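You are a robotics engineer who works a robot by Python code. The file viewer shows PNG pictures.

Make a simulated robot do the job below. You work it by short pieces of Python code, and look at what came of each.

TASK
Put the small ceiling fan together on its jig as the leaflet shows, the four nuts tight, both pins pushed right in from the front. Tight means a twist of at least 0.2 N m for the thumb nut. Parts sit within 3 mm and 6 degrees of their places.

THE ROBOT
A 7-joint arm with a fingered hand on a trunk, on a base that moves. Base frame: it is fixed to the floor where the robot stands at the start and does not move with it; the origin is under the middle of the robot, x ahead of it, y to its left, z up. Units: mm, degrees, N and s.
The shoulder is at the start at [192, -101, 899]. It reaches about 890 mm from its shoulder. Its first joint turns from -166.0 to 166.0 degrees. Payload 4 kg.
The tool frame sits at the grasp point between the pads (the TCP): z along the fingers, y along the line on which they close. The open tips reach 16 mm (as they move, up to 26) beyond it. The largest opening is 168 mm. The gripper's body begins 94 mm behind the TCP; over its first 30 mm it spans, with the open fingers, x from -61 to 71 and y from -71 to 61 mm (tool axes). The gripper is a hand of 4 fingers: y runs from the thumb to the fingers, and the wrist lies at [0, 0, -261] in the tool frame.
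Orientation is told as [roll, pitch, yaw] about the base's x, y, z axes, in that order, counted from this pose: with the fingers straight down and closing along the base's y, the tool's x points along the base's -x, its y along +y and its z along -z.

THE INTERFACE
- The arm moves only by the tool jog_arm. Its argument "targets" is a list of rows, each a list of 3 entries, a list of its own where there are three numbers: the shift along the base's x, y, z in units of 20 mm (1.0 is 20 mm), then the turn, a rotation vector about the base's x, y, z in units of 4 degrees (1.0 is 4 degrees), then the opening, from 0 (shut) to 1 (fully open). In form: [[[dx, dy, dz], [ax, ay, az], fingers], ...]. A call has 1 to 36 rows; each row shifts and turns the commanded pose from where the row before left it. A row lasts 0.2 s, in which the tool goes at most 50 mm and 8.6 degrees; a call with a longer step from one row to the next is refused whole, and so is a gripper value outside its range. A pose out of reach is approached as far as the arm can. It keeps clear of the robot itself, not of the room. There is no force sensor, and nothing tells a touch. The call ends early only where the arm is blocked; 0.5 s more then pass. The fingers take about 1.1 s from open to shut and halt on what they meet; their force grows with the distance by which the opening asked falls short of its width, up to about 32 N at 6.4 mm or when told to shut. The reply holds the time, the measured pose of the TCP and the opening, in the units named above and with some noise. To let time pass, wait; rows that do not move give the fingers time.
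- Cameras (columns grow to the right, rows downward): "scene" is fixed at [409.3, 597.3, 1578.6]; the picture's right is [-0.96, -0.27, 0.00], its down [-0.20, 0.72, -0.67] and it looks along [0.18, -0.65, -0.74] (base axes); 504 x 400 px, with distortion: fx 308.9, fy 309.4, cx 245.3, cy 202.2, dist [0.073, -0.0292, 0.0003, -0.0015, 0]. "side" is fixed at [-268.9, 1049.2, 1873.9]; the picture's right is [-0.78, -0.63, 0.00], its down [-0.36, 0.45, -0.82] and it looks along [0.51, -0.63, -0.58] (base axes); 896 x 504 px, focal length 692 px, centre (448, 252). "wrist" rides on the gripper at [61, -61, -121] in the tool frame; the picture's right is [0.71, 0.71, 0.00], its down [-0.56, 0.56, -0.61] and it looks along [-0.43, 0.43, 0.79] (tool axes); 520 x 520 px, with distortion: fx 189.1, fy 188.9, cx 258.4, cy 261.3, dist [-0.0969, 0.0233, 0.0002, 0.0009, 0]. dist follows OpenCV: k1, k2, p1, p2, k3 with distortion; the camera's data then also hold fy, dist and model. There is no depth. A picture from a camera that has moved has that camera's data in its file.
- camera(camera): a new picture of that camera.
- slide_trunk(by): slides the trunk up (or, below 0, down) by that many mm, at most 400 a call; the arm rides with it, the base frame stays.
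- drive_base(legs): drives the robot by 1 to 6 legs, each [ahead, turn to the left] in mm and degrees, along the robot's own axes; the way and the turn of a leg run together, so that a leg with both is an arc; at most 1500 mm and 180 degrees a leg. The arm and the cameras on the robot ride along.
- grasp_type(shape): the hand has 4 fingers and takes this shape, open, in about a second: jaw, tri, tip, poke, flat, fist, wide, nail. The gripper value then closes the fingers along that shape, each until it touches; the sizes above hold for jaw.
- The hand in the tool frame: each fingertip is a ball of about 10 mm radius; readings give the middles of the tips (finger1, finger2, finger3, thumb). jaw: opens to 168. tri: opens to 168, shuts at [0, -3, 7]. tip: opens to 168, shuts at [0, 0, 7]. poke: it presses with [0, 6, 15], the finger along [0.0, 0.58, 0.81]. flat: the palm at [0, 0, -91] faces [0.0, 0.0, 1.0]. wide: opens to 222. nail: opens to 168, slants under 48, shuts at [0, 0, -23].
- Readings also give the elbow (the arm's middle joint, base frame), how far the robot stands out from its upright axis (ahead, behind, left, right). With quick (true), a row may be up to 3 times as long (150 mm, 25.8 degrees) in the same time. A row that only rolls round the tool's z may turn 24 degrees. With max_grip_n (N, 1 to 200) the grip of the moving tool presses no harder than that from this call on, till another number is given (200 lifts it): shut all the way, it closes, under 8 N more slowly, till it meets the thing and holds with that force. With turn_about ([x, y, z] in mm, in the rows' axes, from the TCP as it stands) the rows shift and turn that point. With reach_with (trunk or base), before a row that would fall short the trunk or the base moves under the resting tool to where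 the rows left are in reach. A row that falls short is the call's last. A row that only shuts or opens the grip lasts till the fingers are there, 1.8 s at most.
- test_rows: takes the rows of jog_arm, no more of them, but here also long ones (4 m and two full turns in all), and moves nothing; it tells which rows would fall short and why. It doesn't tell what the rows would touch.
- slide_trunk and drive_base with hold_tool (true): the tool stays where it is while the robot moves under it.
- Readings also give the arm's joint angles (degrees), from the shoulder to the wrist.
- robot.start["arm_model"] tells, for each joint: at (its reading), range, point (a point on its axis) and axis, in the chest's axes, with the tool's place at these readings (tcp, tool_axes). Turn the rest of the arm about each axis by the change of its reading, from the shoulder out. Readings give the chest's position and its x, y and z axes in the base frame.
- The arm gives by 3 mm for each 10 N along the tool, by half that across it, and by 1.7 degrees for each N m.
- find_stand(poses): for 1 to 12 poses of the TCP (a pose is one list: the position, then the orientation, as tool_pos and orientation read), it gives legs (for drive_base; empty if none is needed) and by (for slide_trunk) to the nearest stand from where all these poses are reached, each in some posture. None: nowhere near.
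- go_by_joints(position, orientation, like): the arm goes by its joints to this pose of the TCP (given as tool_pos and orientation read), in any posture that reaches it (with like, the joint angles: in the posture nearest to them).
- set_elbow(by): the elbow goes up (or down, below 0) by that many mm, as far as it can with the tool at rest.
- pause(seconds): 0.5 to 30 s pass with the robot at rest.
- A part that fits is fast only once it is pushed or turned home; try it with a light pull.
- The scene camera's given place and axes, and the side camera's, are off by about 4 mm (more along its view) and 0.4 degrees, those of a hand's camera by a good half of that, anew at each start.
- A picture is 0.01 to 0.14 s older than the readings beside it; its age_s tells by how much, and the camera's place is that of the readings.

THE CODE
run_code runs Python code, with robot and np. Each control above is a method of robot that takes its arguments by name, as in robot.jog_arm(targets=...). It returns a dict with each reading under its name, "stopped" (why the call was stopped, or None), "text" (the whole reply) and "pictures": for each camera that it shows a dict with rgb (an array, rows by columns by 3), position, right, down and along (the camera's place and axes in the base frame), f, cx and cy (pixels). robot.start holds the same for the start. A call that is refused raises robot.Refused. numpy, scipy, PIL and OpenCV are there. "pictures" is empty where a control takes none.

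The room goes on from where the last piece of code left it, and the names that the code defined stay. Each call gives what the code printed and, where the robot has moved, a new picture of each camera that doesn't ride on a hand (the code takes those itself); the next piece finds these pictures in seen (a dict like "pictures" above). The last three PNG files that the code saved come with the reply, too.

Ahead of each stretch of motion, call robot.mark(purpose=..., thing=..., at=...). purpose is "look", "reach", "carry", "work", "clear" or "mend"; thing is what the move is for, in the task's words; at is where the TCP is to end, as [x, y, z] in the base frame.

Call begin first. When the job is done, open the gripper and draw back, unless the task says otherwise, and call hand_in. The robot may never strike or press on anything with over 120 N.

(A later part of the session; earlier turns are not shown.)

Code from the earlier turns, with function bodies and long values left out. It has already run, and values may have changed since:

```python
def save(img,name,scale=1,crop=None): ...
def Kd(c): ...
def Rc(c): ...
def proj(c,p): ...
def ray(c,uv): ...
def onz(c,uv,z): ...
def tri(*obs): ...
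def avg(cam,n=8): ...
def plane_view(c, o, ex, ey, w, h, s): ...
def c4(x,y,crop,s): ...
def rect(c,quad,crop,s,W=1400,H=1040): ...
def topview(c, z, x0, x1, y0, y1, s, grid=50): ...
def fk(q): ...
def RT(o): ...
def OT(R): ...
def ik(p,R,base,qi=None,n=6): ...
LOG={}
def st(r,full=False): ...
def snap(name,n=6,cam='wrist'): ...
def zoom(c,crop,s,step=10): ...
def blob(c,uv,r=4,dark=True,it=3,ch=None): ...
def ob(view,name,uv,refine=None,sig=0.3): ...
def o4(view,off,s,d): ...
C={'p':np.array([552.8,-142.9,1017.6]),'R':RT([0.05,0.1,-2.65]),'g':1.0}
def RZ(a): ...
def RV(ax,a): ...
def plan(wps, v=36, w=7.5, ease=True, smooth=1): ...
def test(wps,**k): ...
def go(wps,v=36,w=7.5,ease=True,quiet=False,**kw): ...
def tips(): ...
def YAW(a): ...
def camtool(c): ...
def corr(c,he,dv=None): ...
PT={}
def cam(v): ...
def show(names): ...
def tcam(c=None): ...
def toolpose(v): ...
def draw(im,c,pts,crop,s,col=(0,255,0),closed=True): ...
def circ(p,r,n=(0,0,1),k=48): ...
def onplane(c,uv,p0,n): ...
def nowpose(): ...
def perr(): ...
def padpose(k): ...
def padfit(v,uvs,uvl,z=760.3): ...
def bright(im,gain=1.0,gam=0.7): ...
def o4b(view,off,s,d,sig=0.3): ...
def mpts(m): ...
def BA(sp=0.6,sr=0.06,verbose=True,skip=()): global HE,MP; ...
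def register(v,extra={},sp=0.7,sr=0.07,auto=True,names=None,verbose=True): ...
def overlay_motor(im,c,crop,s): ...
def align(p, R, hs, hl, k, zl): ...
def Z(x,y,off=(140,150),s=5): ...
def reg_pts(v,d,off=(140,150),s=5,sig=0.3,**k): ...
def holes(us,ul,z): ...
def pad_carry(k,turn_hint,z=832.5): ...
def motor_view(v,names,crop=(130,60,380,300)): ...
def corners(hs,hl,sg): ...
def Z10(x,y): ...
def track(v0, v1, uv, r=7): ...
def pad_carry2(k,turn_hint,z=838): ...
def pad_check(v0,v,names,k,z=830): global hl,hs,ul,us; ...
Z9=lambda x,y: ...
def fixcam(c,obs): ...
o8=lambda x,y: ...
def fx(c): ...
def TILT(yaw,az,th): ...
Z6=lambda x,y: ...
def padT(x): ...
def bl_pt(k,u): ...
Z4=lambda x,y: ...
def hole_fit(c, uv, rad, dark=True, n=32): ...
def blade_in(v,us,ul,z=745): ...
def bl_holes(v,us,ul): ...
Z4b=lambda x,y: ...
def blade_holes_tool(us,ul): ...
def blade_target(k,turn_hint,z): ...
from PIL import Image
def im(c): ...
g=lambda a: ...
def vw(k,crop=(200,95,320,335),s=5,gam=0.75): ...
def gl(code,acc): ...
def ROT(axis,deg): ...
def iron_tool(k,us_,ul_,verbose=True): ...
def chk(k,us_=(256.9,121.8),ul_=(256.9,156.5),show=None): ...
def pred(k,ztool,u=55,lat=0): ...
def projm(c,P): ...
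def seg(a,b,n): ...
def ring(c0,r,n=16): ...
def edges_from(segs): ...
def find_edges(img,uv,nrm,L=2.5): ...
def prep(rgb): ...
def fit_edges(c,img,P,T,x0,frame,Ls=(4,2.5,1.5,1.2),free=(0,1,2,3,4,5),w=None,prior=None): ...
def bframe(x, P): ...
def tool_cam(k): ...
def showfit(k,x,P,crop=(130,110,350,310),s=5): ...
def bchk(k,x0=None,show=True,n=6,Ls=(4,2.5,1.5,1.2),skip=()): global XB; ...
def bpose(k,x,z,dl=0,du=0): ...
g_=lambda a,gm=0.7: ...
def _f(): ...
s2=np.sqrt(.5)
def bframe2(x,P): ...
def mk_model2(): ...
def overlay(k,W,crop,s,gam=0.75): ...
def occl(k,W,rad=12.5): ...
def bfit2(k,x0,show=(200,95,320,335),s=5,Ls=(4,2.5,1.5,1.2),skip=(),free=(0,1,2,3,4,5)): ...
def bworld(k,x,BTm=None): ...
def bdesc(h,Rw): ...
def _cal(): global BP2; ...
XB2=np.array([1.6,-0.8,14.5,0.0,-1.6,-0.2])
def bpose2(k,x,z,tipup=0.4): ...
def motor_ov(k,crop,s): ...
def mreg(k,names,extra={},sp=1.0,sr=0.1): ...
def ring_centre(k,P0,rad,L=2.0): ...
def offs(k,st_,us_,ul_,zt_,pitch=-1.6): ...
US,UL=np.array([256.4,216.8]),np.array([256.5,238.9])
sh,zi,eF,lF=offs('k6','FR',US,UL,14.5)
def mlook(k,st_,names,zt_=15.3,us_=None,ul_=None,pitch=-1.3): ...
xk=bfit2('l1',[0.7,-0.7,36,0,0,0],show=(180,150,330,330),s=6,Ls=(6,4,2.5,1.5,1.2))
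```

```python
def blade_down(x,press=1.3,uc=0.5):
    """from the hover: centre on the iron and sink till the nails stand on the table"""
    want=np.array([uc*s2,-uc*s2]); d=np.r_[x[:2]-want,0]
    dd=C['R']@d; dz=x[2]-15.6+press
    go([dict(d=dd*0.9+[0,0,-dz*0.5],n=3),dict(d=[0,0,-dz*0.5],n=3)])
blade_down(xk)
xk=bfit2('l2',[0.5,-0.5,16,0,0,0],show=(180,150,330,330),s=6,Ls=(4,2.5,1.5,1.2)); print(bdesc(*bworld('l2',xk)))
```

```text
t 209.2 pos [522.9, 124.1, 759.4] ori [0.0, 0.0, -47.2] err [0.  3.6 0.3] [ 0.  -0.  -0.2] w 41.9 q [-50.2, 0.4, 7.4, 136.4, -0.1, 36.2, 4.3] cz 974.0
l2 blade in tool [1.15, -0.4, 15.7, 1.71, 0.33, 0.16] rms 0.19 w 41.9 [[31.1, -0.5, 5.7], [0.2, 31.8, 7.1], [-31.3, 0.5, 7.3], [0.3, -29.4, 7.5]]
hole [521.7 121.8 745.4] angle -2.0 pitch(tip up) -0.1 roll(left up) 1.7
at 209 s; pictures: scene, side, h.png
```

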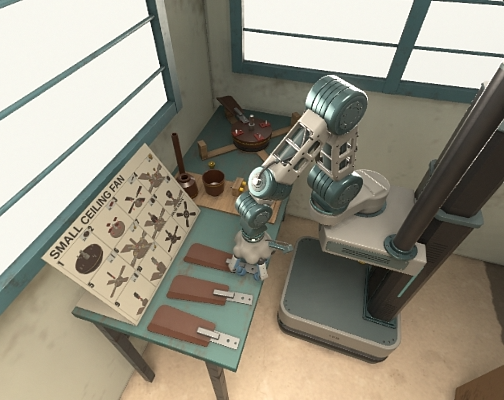

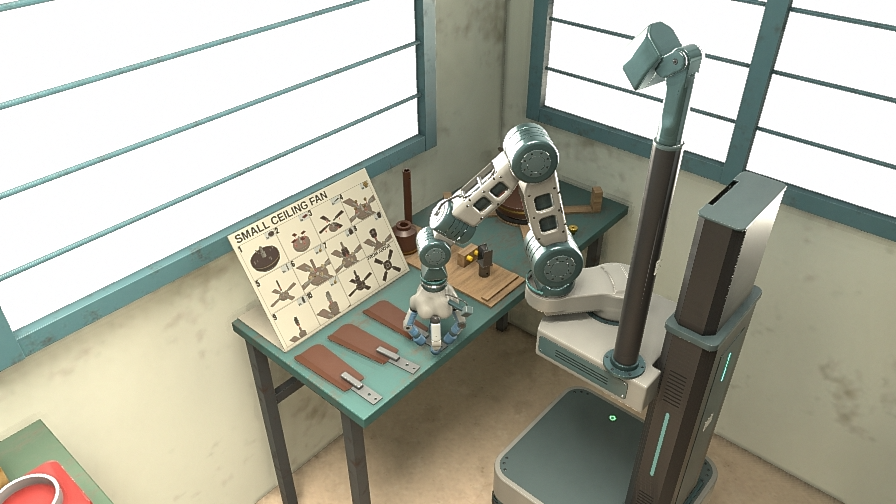

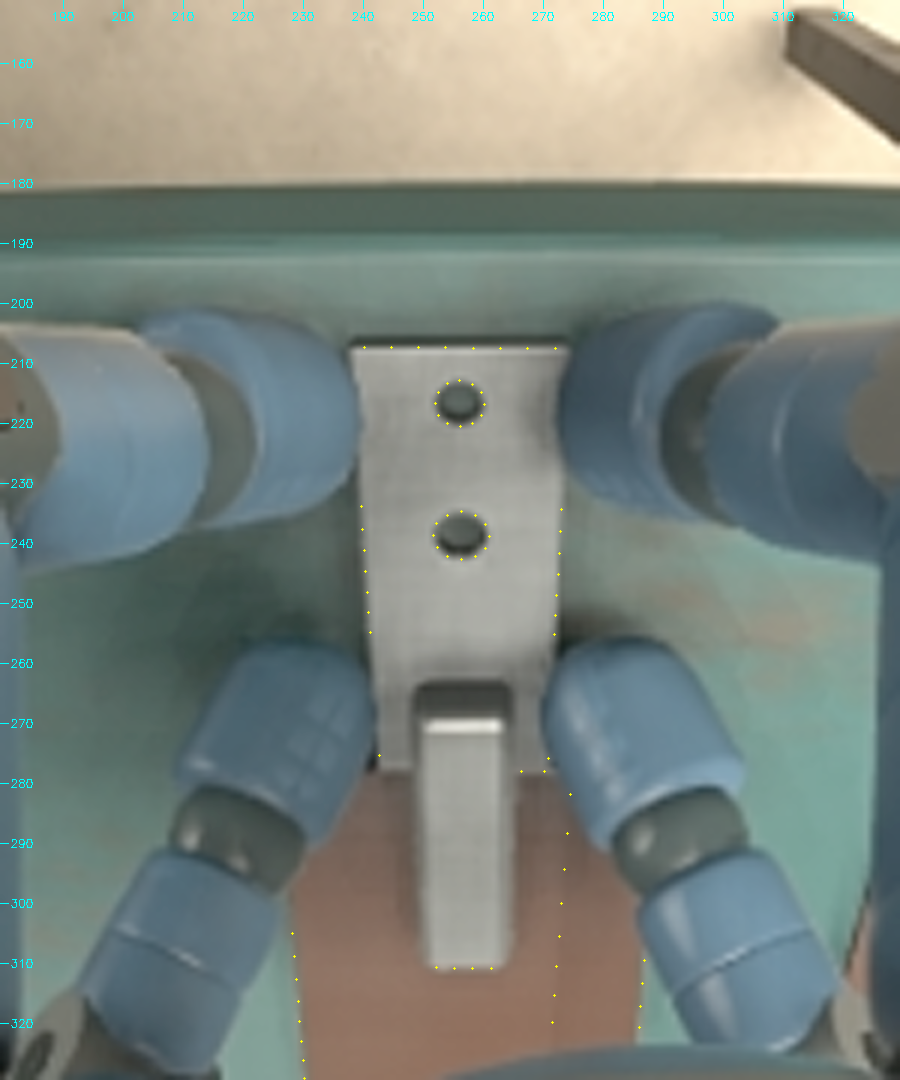

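```python
go([dict(g=0,n=1),dict(g=0,n=9)],ease=False,max_grip_n=15)
snap('l3',n=6); print(LOG['l3']['read']['fingertips'])
robot.mark(purpose='carry',thing='blade',at=[744.5,-443,830])
go([dict(d=[0,0,16],n=4)])
xk=bfit2('l4',xk,show=None,free=(0,1,3,4,5)); print(bdesc(*bworld('l4',xk)))
Image.fromarray(np.hstack([vw(k_,(190,170,320,340),5) for k_ in ('l3','l4')])).save('h.png')
```

```text
t 212.1 pos [522.8, 122.2, 760.2] ori [0.1, 0.0, -47.2] err [-0.1  1.7  1.1] [ 0.1 -0.1 -0.2] w 26.4 q [-50.2, 0.4, 7.2, 136.5, 0.0, 36.2, 4.3] cz 974.0
[[25.0, -0.3, 7.2], [-0.8, 25.2, 6.3], [-23.8, -0.3, 7.6], [0.0, -22.8, 7.0]]
t 213.4 pos [522.1, 123.2, 775.4] ori [-0.1, 0.1, -47.0] err [-0.8  2.7  0.3] [0.  0.1 0. ] w 26.6 q [-50.2, 0.3, 4.7, 135.5, -0.2, 39.8, 4.5] cz 974.0
l4 blade in tool [1.78, -0.76, 15.7, 1.2, 0.54, -0.1] rms 0.25 w 26.6 [[25.0, -0.3, 7.2], [-0.8, 25.2, 6.3], [-23.8, -0.3, 7.6], [0.0, -22.8, 7.0]]
hole [519.7 124.  759.5] angle -2.2 pitch(tip up) -0.6 roll(left up) 1.3
at 213 s; pictures: scene, side, h.png
```

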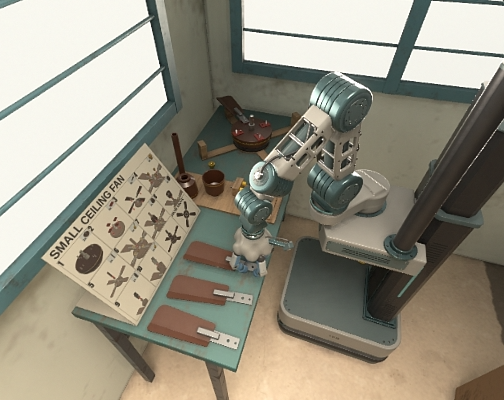

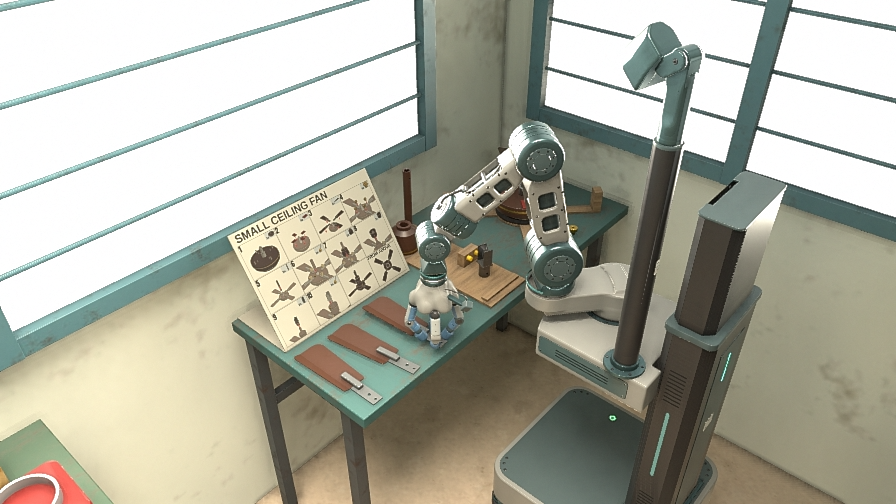

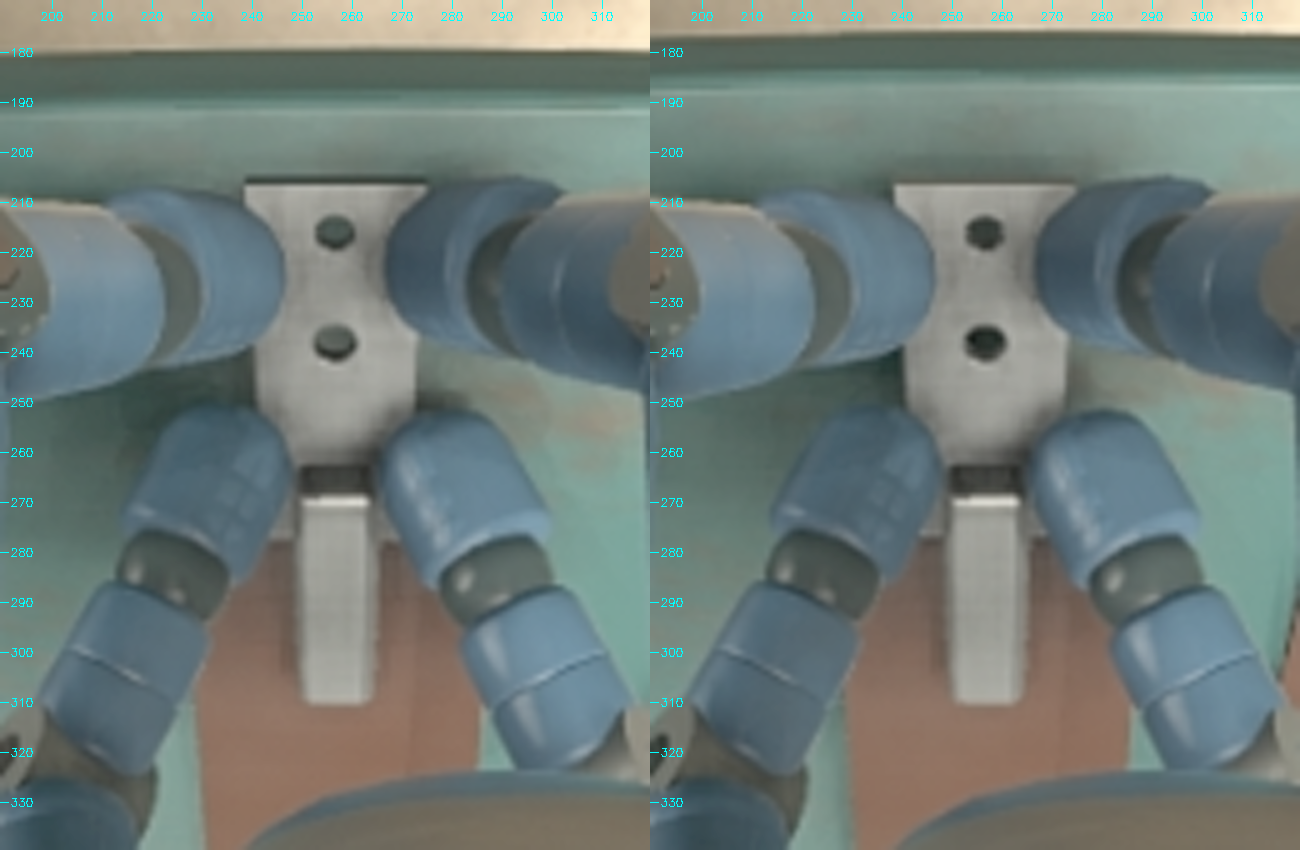

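```python
def hole_px(k,us_,ul_):
    c=tool_cam(k); img=prep(c['rgb']); out=[]
    for uv,r_ in ((us_,3.15),(ul_,3.85)):
        P0=onz(c,uv,16.0); P,T=ring((0,0,0),r_,24)
        x=fit_edges(c,img,P,T,np.r_[P0[:2],1.0],lambda x,Q:Q*x[2]+np.r_[x[:2],16.0],Ls=(2,1.5,1.0),free=(0,1,2))[0]
        out.append(projm(c,np.r_[x[:2],16.0])[0])
    return out
print(hole_px('k5',US,UL)); US,UL=hole_px('l4',(256.3,215.7),(256.4,237.7)); print(US,UL,blade_holes_tool(US,UL))
ZT=16.3; PIT=0.3
XB2=np.r_[onz(tcam(),UL,ZT),0.3,PIT,0.0]; print(XB2)
pT,RTt=bpose2('FL',XB2,834.5); print(pT,OT(RTt))
pc=pT-np.array([1.5,3.3,0])
WP=[dict(p=[530,85,868]),dict(p=[560,-30,884]),dict(p=[625,-265,884],R=YAW(-47)),dict(p=[pc[0]-8,pc[1]+10,876],R=RTt),dict(p=pc,v=14)]
go(WP,v=38)
sh,zi,eF,lF=mlook('l5','FL',['sNL','gNL','gNR','sFR'],zt_=ZT,pitch=PIT)
Image.fromarray(motor_ov('l5',(0,0,520,350),2)).save('h.png')
```

```text
[array([256.3, 216.8]), array([256.4, 239. ])]
[256.4 216.2] [256.6 238.3] ((array([ 15.5, -14.5,  16.3]), array([ 1.4, -0.3, 16.3])), np.float64(16.300960767920557))
[ 1.4 -0.3 16.3  0.3  0.3  0. ]
[ 744.7 -443.8  850.8] [ 0.3 -0.7 -1.8]
t 218.2 pos [743.4, -444.4, 849.6] ori [0.2, -0.5, -1.9] err [ 0.2  2.7 -1.2] [-0.1  0.2 -0.1] w 26.6 q [25.1, -2.3, 21.8, 94.3, -0.8, 63.5, -112.8] cz 973.8
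reg l5 [0.98, -1.2, 0.45, -0.06, -0.07, 0.08] {'sNL': [0.3, 0.2], 'gNL': [-0.1, 0.3], 'gNR': [-0.6, -0.1], 'sFR': [2.3, -2.0]}
need  peg: du 2.29 dl 1.79 | stud: du 2.27 dl 1.79 | iron top z 834.5 834.6 spacing 20.05
at 218 s; pictures: scene, side, w.png, h.png
```

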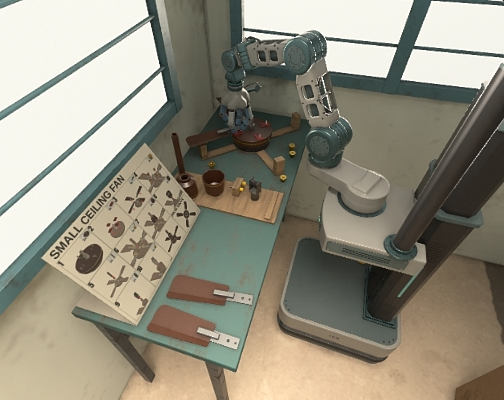

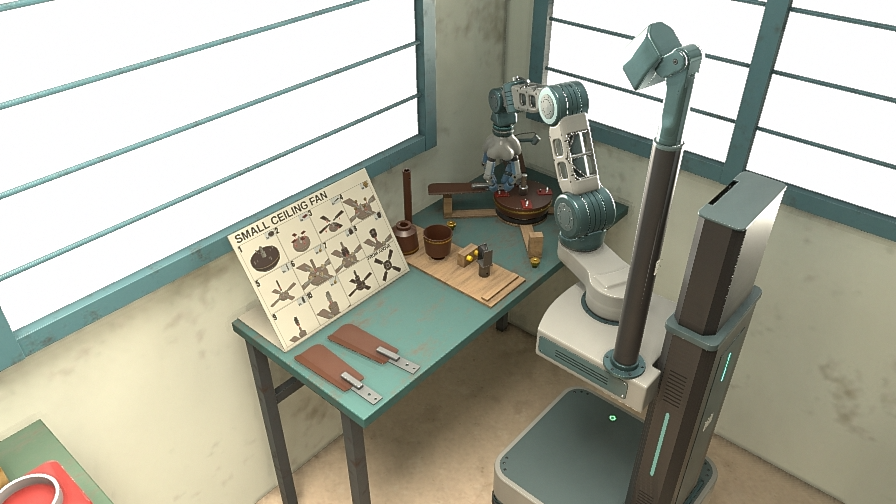

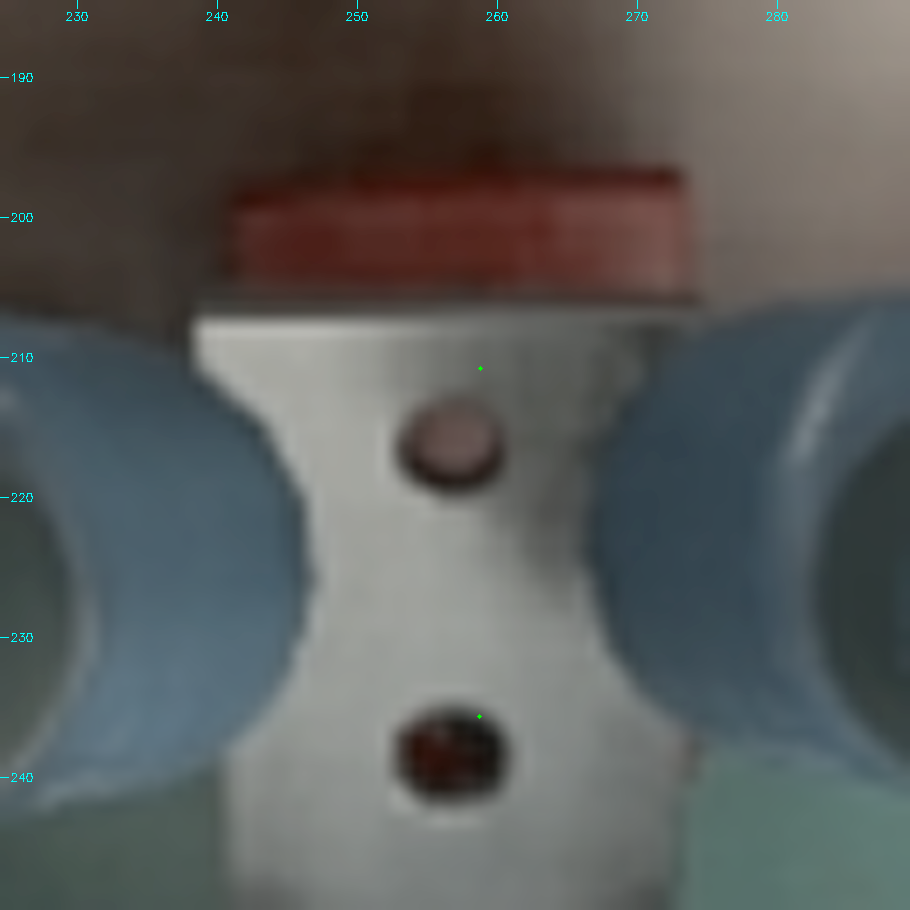

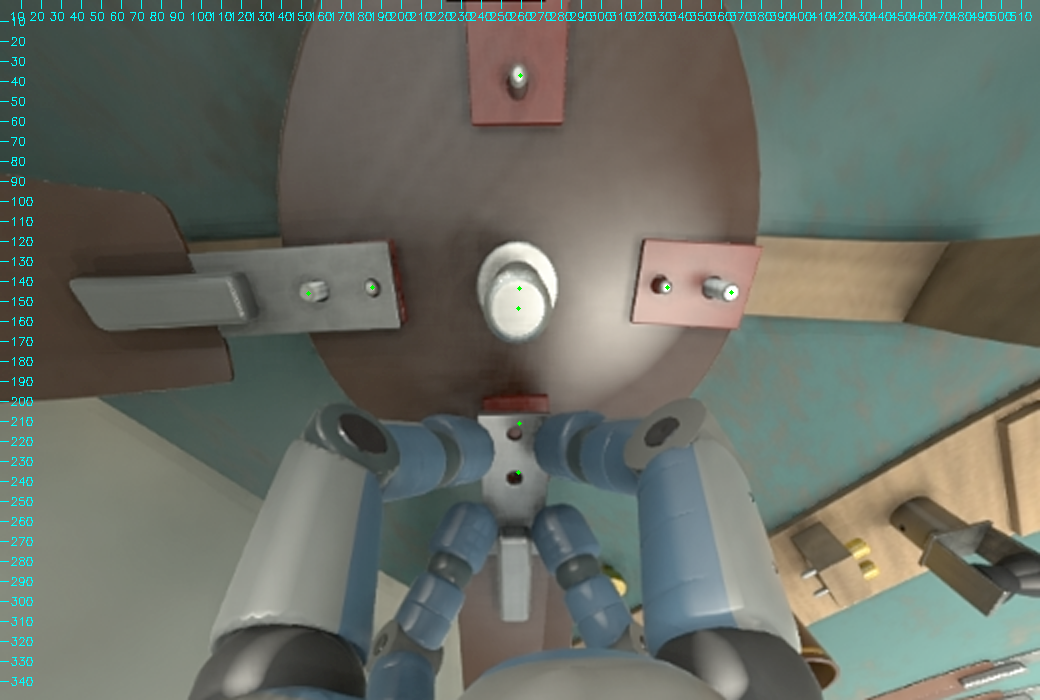

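```python
go([dict(d=2.1*eF+1.25*lF+[0,0,-3.5],n=3)])
sh,zi,eF,lF=mlook('l6','FL',['sNL','gNL','gNR'],zt_=ZT,pitch=PIT)
```

```text
t 219.4 pos [743.4, -441.4, 848.2] ori [0.1, -0.6, -1.9] err [-0.5  3.4  0.9] [-0.2  0.1 -0.1] w 26.6 q [24.9, -2.5, 21.7, 95.2, -0.7, 62.7, -112.5] cz 973.8
reg l6 [0.74, 0.12, 0.23, 0.0, -0.01, -0.02] {'sNL': [0.0, -0.1], 'gNL': [0.0, 0.1], 'gNR': [0.0, 0.0]}
need  peg: du 0.31 dl -0.82 | stud: du 0.29 dl -0.80 | iron top z 830.5 830.6 spacing 20.05
at 219 s; pictures: scene, side, w.png
```

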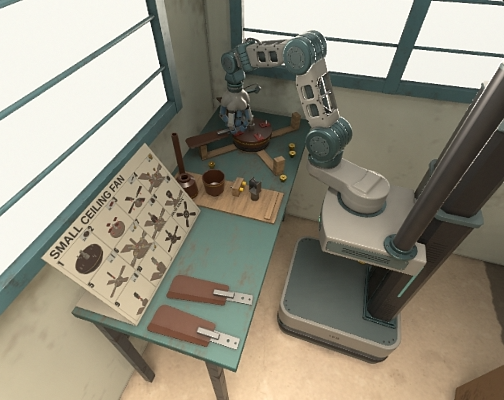

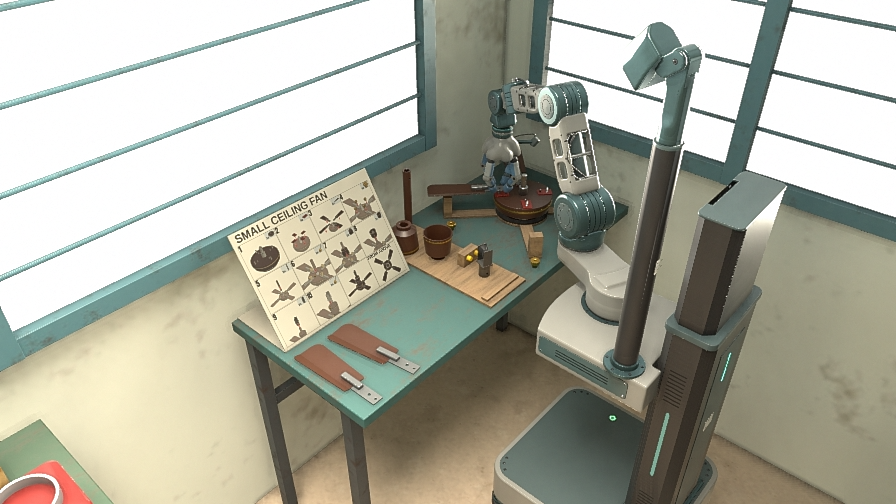

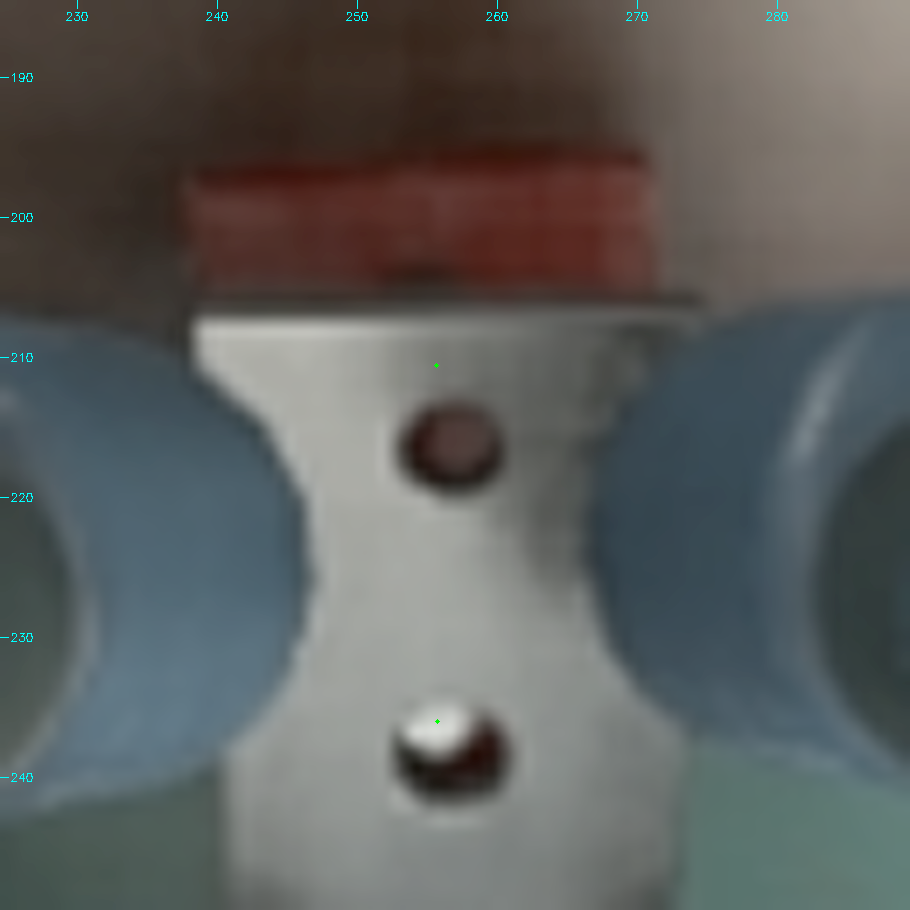

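```python
go([dict(d=0.25*eF-0.65*lF+[0,0,-0.5],n=1),dict(d=[0,0,-6.5],n=4)],ease=False)
sh,zi,eF,lF=mlook('l7','FL',['sNL','gNL','gNR'],zt_=ZT,pitch=PIT)
```

```text
t 220.7 pos [744.8, -441.5, 839.9] ori [0.1, -0.6, -2.0] err [ 0.3  3.6 -0.4] [-0.2  0.1 -0.2] w 26.6 q [24.8, -2.5, 22.4, 95.6, -0.7, 61.4, -112.4] cz 973.8
reg l7 [0.18, 0.27, -0.47, 0.01, -0.0, 0.01] {'sNL': [0.1, -0.1], 'gNL': [-0.2, 0.2], 'gNR': [0.0, -0.0]}
need  peg: du -0.50 dl -0.09 | stud: du -0.52 dl -0.04 | iron top z 823.0 823.1 spacing 20.05
at 221 s; pictures: scene, side, w.png
```

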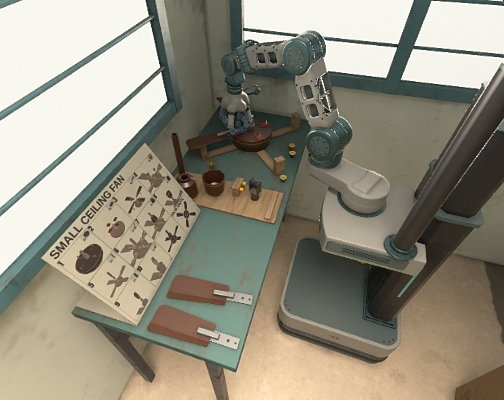

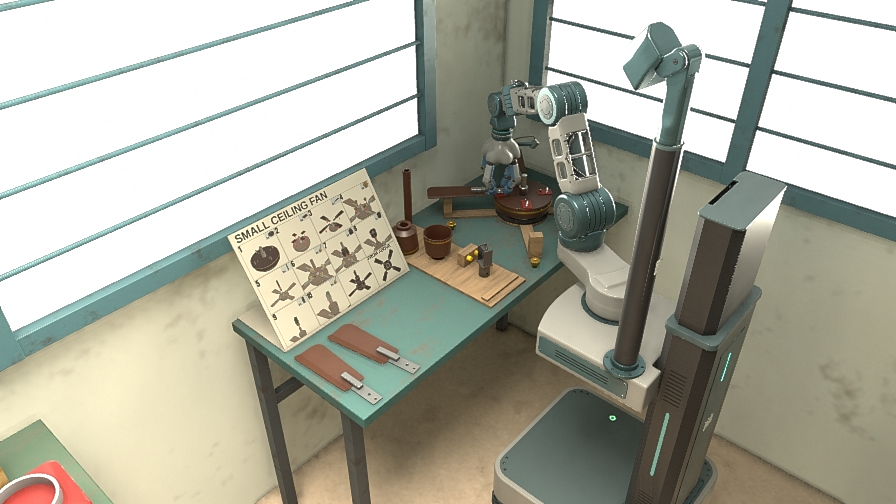

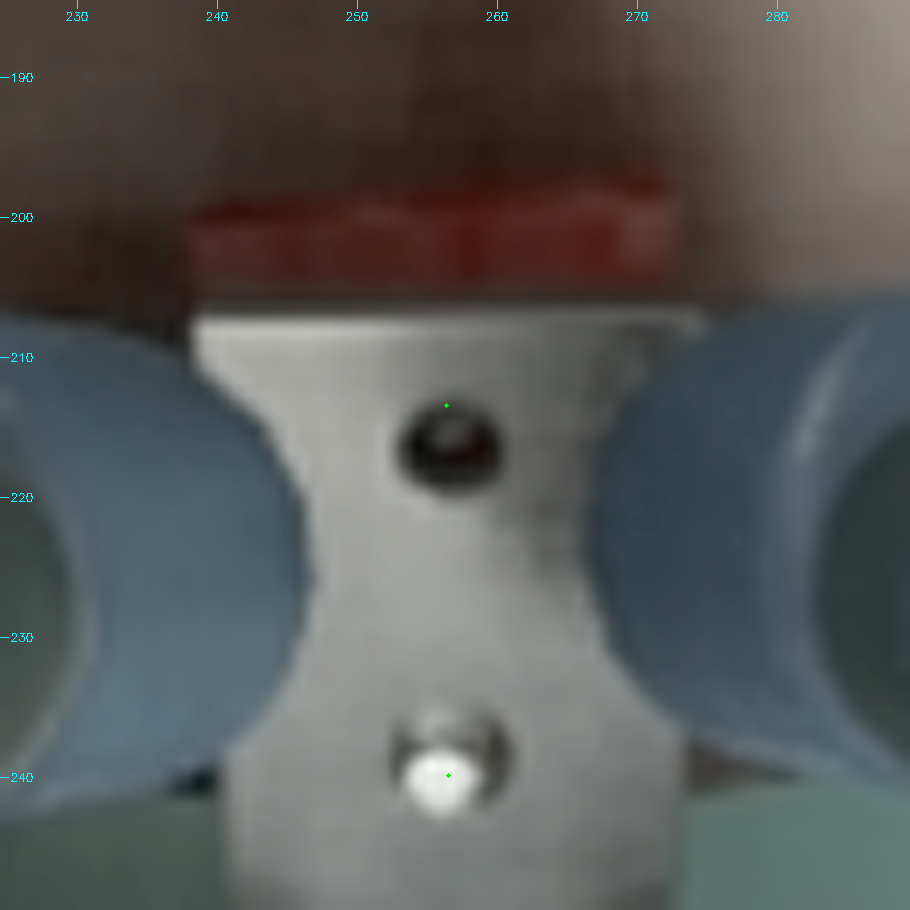

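```python
go([dict(d=-0.2*eF+[0,0,-8.3],n=4)])
sh,zi,eF,lF=mlook('l8','FL',['sNL','gNL','gNR'],zt_=ZT,pitch=PIT)
if zi<817.3:
    robot.mark(purpose='clear',thing='blade',at=[738,-436,875])
    go([dict(g=42,n=3),dict(d=[0,0,20],n=2)],ease=False)
    robot.mark(purpose='reach',thing='blade',at=[526,219,760])
    go([dict(d=[-4,8,25]),dict(p=[660,-240,885],R=YAW(-14)),dict(p=[550,130,870],R=YAW(-38)),dict(p=[526,216.3,800],R=YAW(-40.8)),dict(d=[0,0,-20],v=16)],v=45)
    xk=bfit2('n1',[0.7,-0.7,35,0,0,0],show=(180,150,330,330),s=6,Ls=(6,4,2.5,1.5,1.2)); print(bdesc(*bworld('n1',xk)))
```

```text
t 221.9 pos [743.7, -442.5, 833.9] ori [0.0, -0.8, -1.8] err [-0.7  2.7  1.9] [-0.3 -0.1  0. ] w 26.6 q [24.9, -2.5, 22.7, 96.4, -0.7, 60.3, -112.5] cz 973.8
reg l8 [0.64, -0.87, -0.34, -0.02, -0.01, -0.01] {'sNL': [-0.0, -0.0], 'gNL': [0.1, 0.0], 'gNR': [-0.0, 0.0]}
need  peg: du 0.29 dl -0.05 | stud: du 0.27 dl -0.03 | iron top z 817.2 817.3 spacing 20.05
at 222 s; pictures: scene, side, w.png
```

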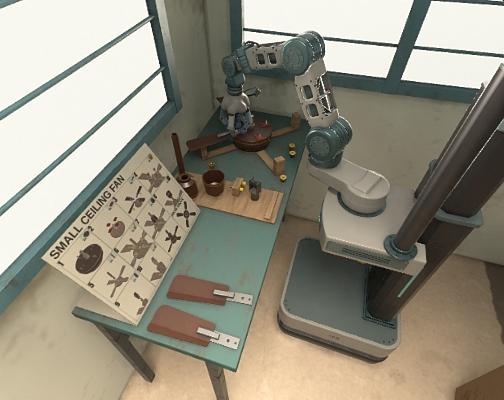

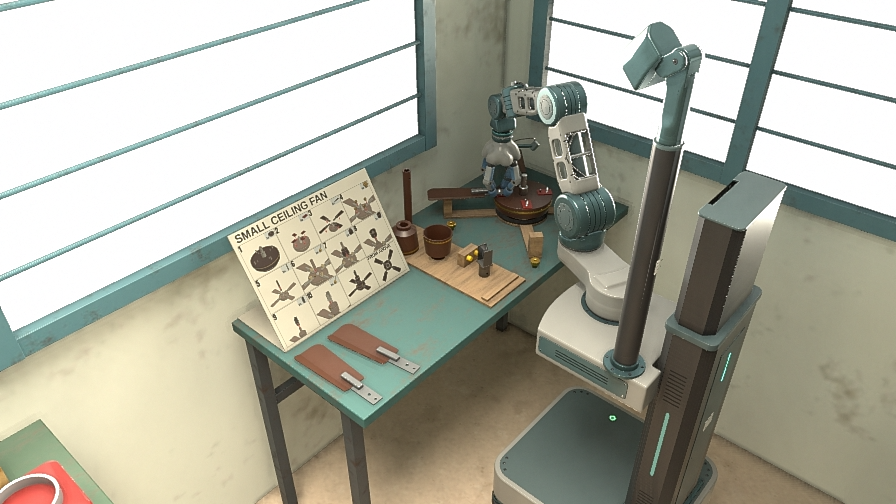

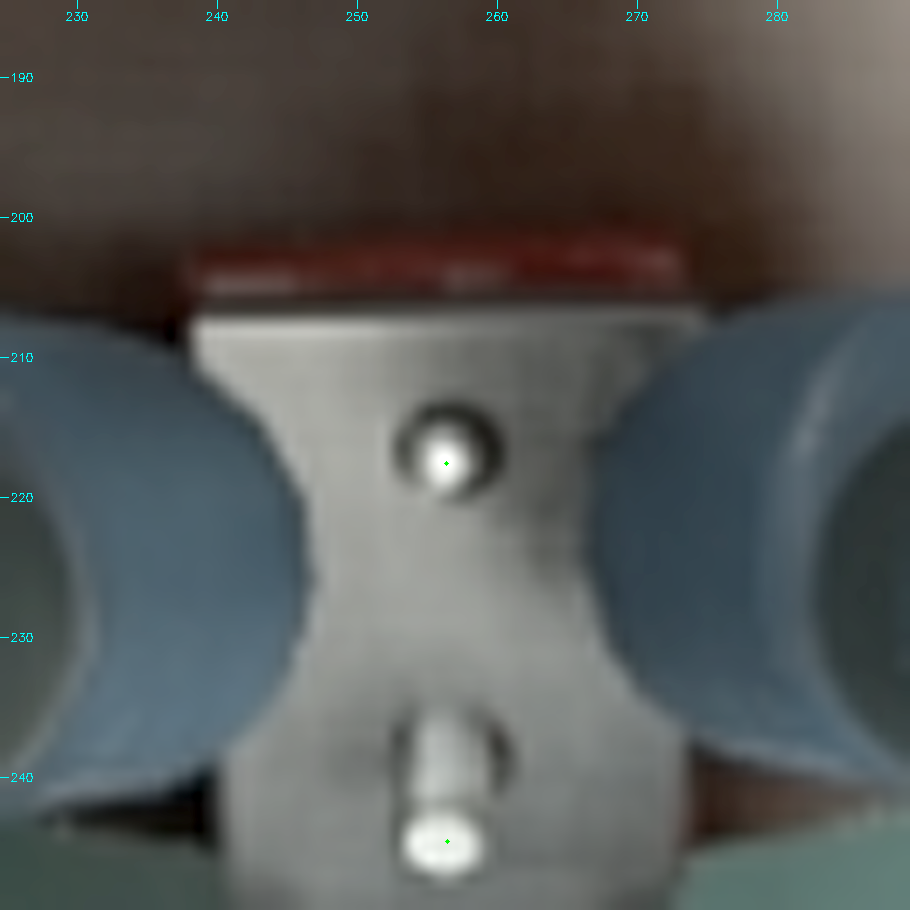

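```python
robot.mark(purpose='clear',thing='blade',at=[738,-436,875])
go([dict(g=42,n=3),dict(d=[0,0,20],n=2)],ease=False)
robot.mark(purpose='reach',thing='blade',at=[526,219,760])
go([dict(d=[-4,8,25]),dict(p=[660,-240,885],R=YAW(-14)),dict(p=[550,130,870],R=YAW(-38)),dict(p=[526,216.8,800],R=YAW(-40.8)),dict(d=[0,0,-20],v=16)],v=45)
xk=bfit2('n1',[0.7,-0.7,35,0,0,0],show=(180,150,330,330),s=6,Ls=(6,4,2.5,1.5,1.2)); print(bdesc(*bworld('n1',xk)))
```

```text
t 223.7 pos [745.4, -442.3, 852.5] ori [0.1, -0.8, -1.8] err [1.  2.9 0.5] [-0.2 -0.1  0. ] w 44.0 q [24.9, -2.4, 21.5, 94.2, -1.1, 63.7, -112.2] cz 973.8
t 228.0 pos [525.4, 219.5, 779.1] ori [-0.2, 0.0, -40.5] err [-0.6  2.7 -0.9] [-0.2  0.1  0.3] w 44.1 q [-52.9, -6.4, 18.1, 115.7, -0.1, 46.5, 7.1] cz 973.9
n1 blade in tool [0.06, -1.11, 35.23, 2.33, 0.22, 0.27] rms 0.19 w 44.1 [[30.7, -0.3, 6.7], [0.8, 30.6, 5.7], [-29.7, 0.7, 5.9], [0.1, -31.0, 7.3]]
hole [524.1 218.8 745.2] angle 4.9 pitch(tip up) -0.3 roll(left up) 2.1
at 228 s; pictures: scene, side, h.png
```

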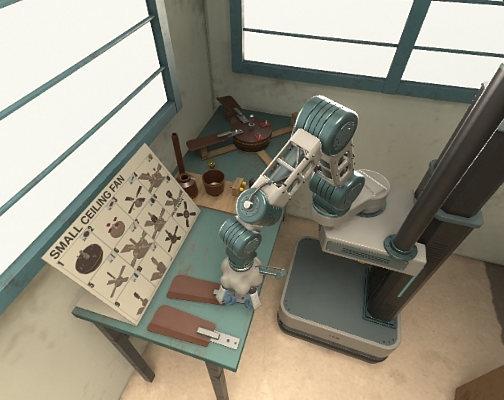

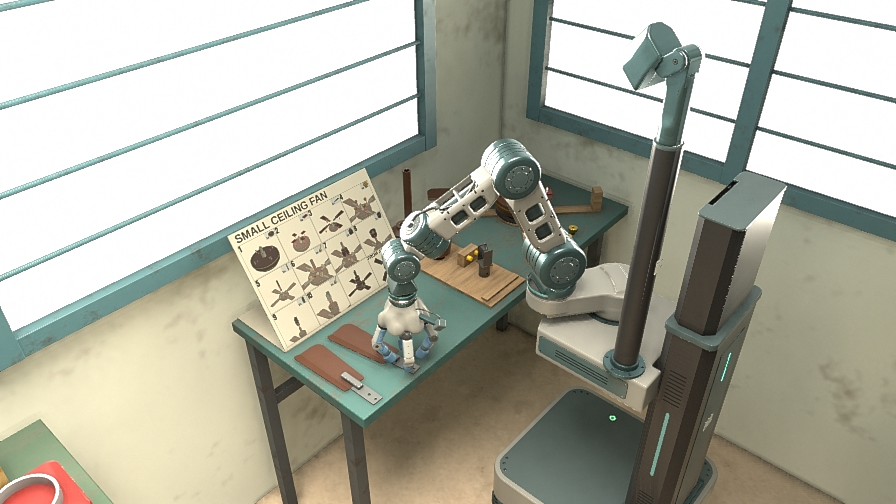

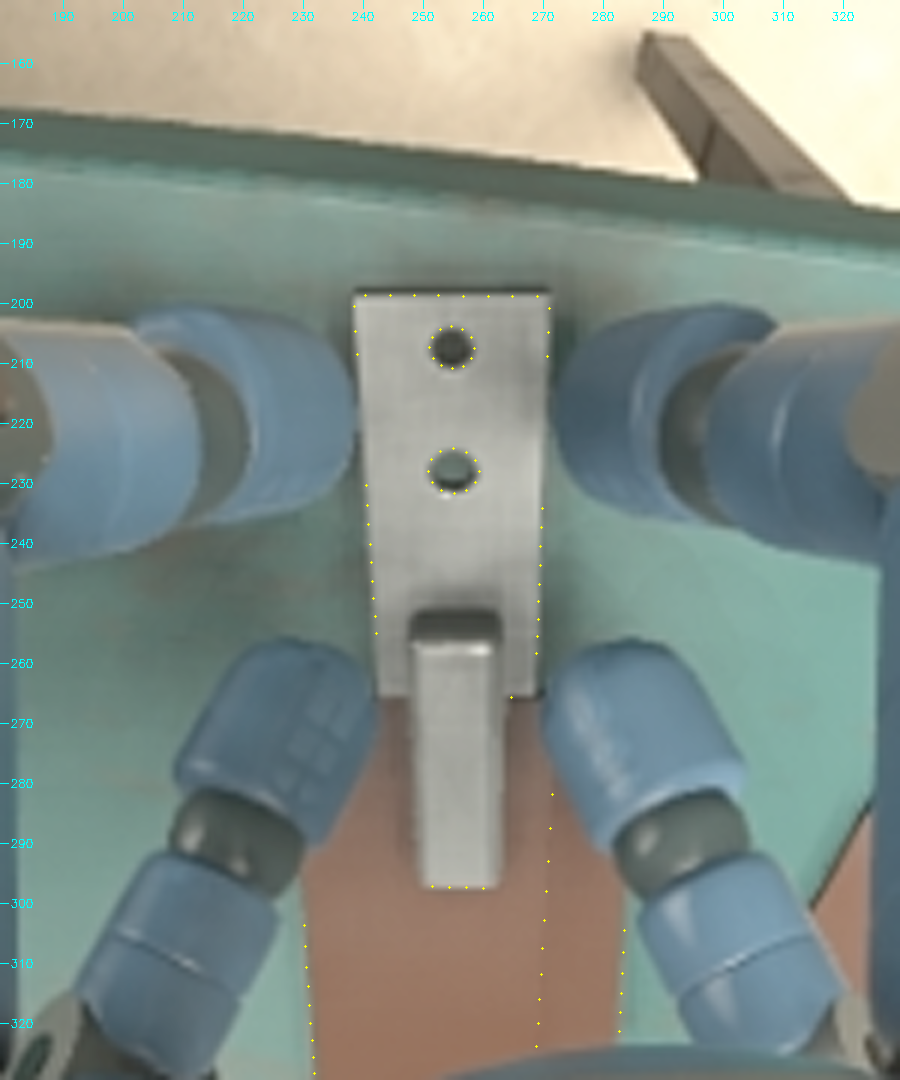

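```python
def blade_pick(tag,x,to):
    global US,UL,ZT,PIT,XB2
    blade_down(x)
    x=bfit2(tag+'a',[0.5,-0.5,16,0,0,0],show=None); 
    if not(14.3<x[2]<16.8 and np.abs(x[:2]).max()<2.5): print('check'); return
    go([dict(g=0,n=1),dict(g=0,n=9)],ease=False,max_grip_n=15)
    snap(tag+'b',n=6)
    robot.mark(purpose='carry',thing='blade',at=[float(PT['s'+to][0]),float(PT['s'+to][1]),832])
    go([dict(d=[0,0,16],n=4)])
    x=bfit2(tag+'c',x,show=None,free=(0,1,3,4,5))
    pr=projm(tcam(),bframe2(x,np.array([[-20,0,0],[0,0,0.]])))
    US,UL=hole_px(tag+'c',pr[0],pr[1]); print(US,UL,blade_holes_tool(US,UL))
    Image.fromarray(np.hstack([vw(tag+k_,(190,170,320,340),5) for k_ in 'bc'])).save('h.png')
    return x
xk=blade_pick('n2',xk,'NR')
```

```text
t 229.7 pos [526.9, 219.7, 758.0] ori [-0.2, 0.0, -40.5] err [ 1.1  3.6 -1.1] [-0.2  0.1  0.3] w 44.1 q [-52.8, -6.5, 20.9, 116.8, -0.1, 42.6, 7.1] cz 973.9
n2a blade in tool [0.06, 0.05, 15.64, 0.23, -0.5, 0.28] rms 0.22 w 44.1 [[30.7, -0.3, 6.7], [0.8, 30.6, 5.7], [-29.7, 0.7, 5.9], [0.1, -31.0, 7.3]]
t 232.3 pos [525.6, 219.7, 759.3] ori [-0.2, 0.0, -40.5] err [-0.2  3.6  0.2] [-0.2  0.1  0.3] w 30.0 q [-52.7, -6.5, 20.7, 116.8, -0.1, 42.6, 7.1] cz 973.9
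t 233.8 pos [526.3, 218.9, 775.2] ori [-0.2, 0.0, -40.8] err [0.5 2.8 0.1] [-0.2  0.1 -0. ] w 29.9 q [-52.7, -6.5, 18.4, 116.3, -0.1, 45.4, 7.4] cz 973.9
n2c blade in tool [0.82, 0.42, 15.64, 0.67, 0.05, -0.29] rms 0.29 w 29.9 [[25.5, -0.2, 5.6], [0.4, 25.2, 6.7], [-23.7, 0.6, 7.0], [-0.2, -22.9, 5.8]]
[256.8 217.6] [256.8 239.6] ((array([ 15.2, -13.8,  15.4]), array([ 1. ,  0.3, 15.4])), np.float64(15.40672830744389))
at 234 s; pictures: scene, side, h.png
```

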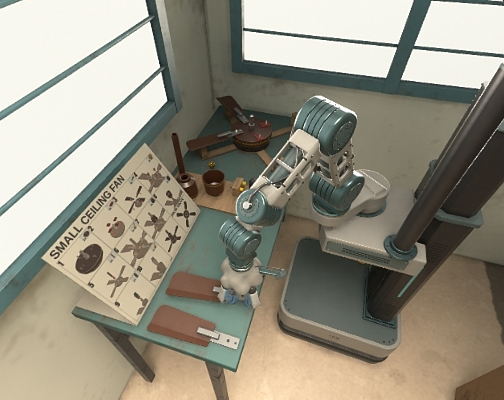

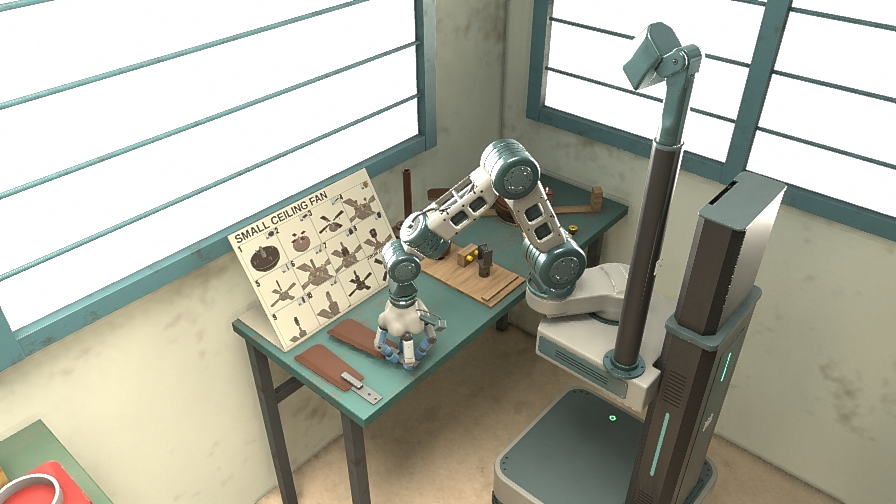

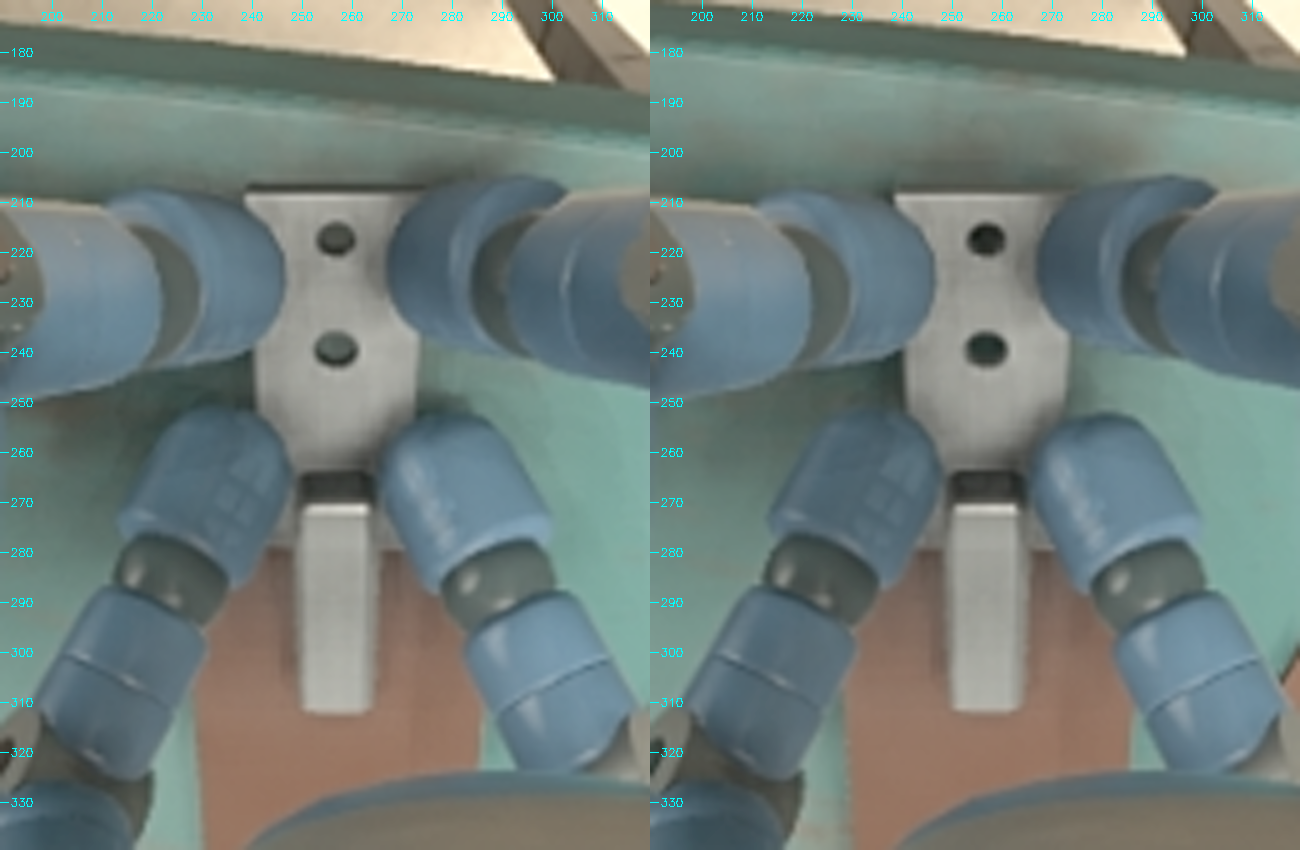

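```python
ZT=15.9; PIT=0.1
XB2=np.r_[onz(tcam(),UL,ZT),0.0,PIT,-0.2]
pT,RTt=bpose2('NR',XB2,833.5); print(pT,OT(RTt))
pc=pT-np.array([0.5,3.3,0])
WP=[dict(p=[530,175,868],turn=-4),dict(p=[560,0,900],turn=-30),dict(p=[605,-300,902],turn=-62),dict(p=[pc[0]-3,pc[1]+10,900],R=RTt),dict(p=pc,v=18)]
test(WP)
go(WP,v=40)
sh,zi,eF,lF=mlook('n3','NR',['sNL','gNL','gFL'],zt_=ZT,pitch=PIT)
Image.fromarray(motor_ov('n3',(0,0,520,350),2)).save('h.png')
```

```text
[ 637.5 -542.2  849.4] [  0.4  -0.4 178.4]
27 every row is in reach
fingertips at the last pose, as now bent (base frame): [[663.0, -543.0, 844.0], [636.0, -568.0, 843.0], [613.0, -542.0, 843.0], [637.0, -520.0, 844.0]]
t 239.5 pos [637.9, -543.5, 850.4] ori [0.3, -0.3, 178.4] err [0.9 2.  1. ] [ 0.1 -0.1  0. ] w 0.0 q [14.5, 32.7, 18.7, 98.8, 0.7, 62.5, 41.2] cz 973.9
reg n3 [0.91, -0.07, -0.66, -0.01, -0.01, -0.04] {'sNL': [0.0, 0.2], 'gNL': [-0.0, -0.0], 'gFL': [-0.0, -0.1]}
need  peg: du -1.76 dl -1.60 | stud: du -1.82 dl -1.62 | iron top z 834.1 834.3 spacing 20.09
at 240 s; pictures: scene, side, w.png, h.png
```

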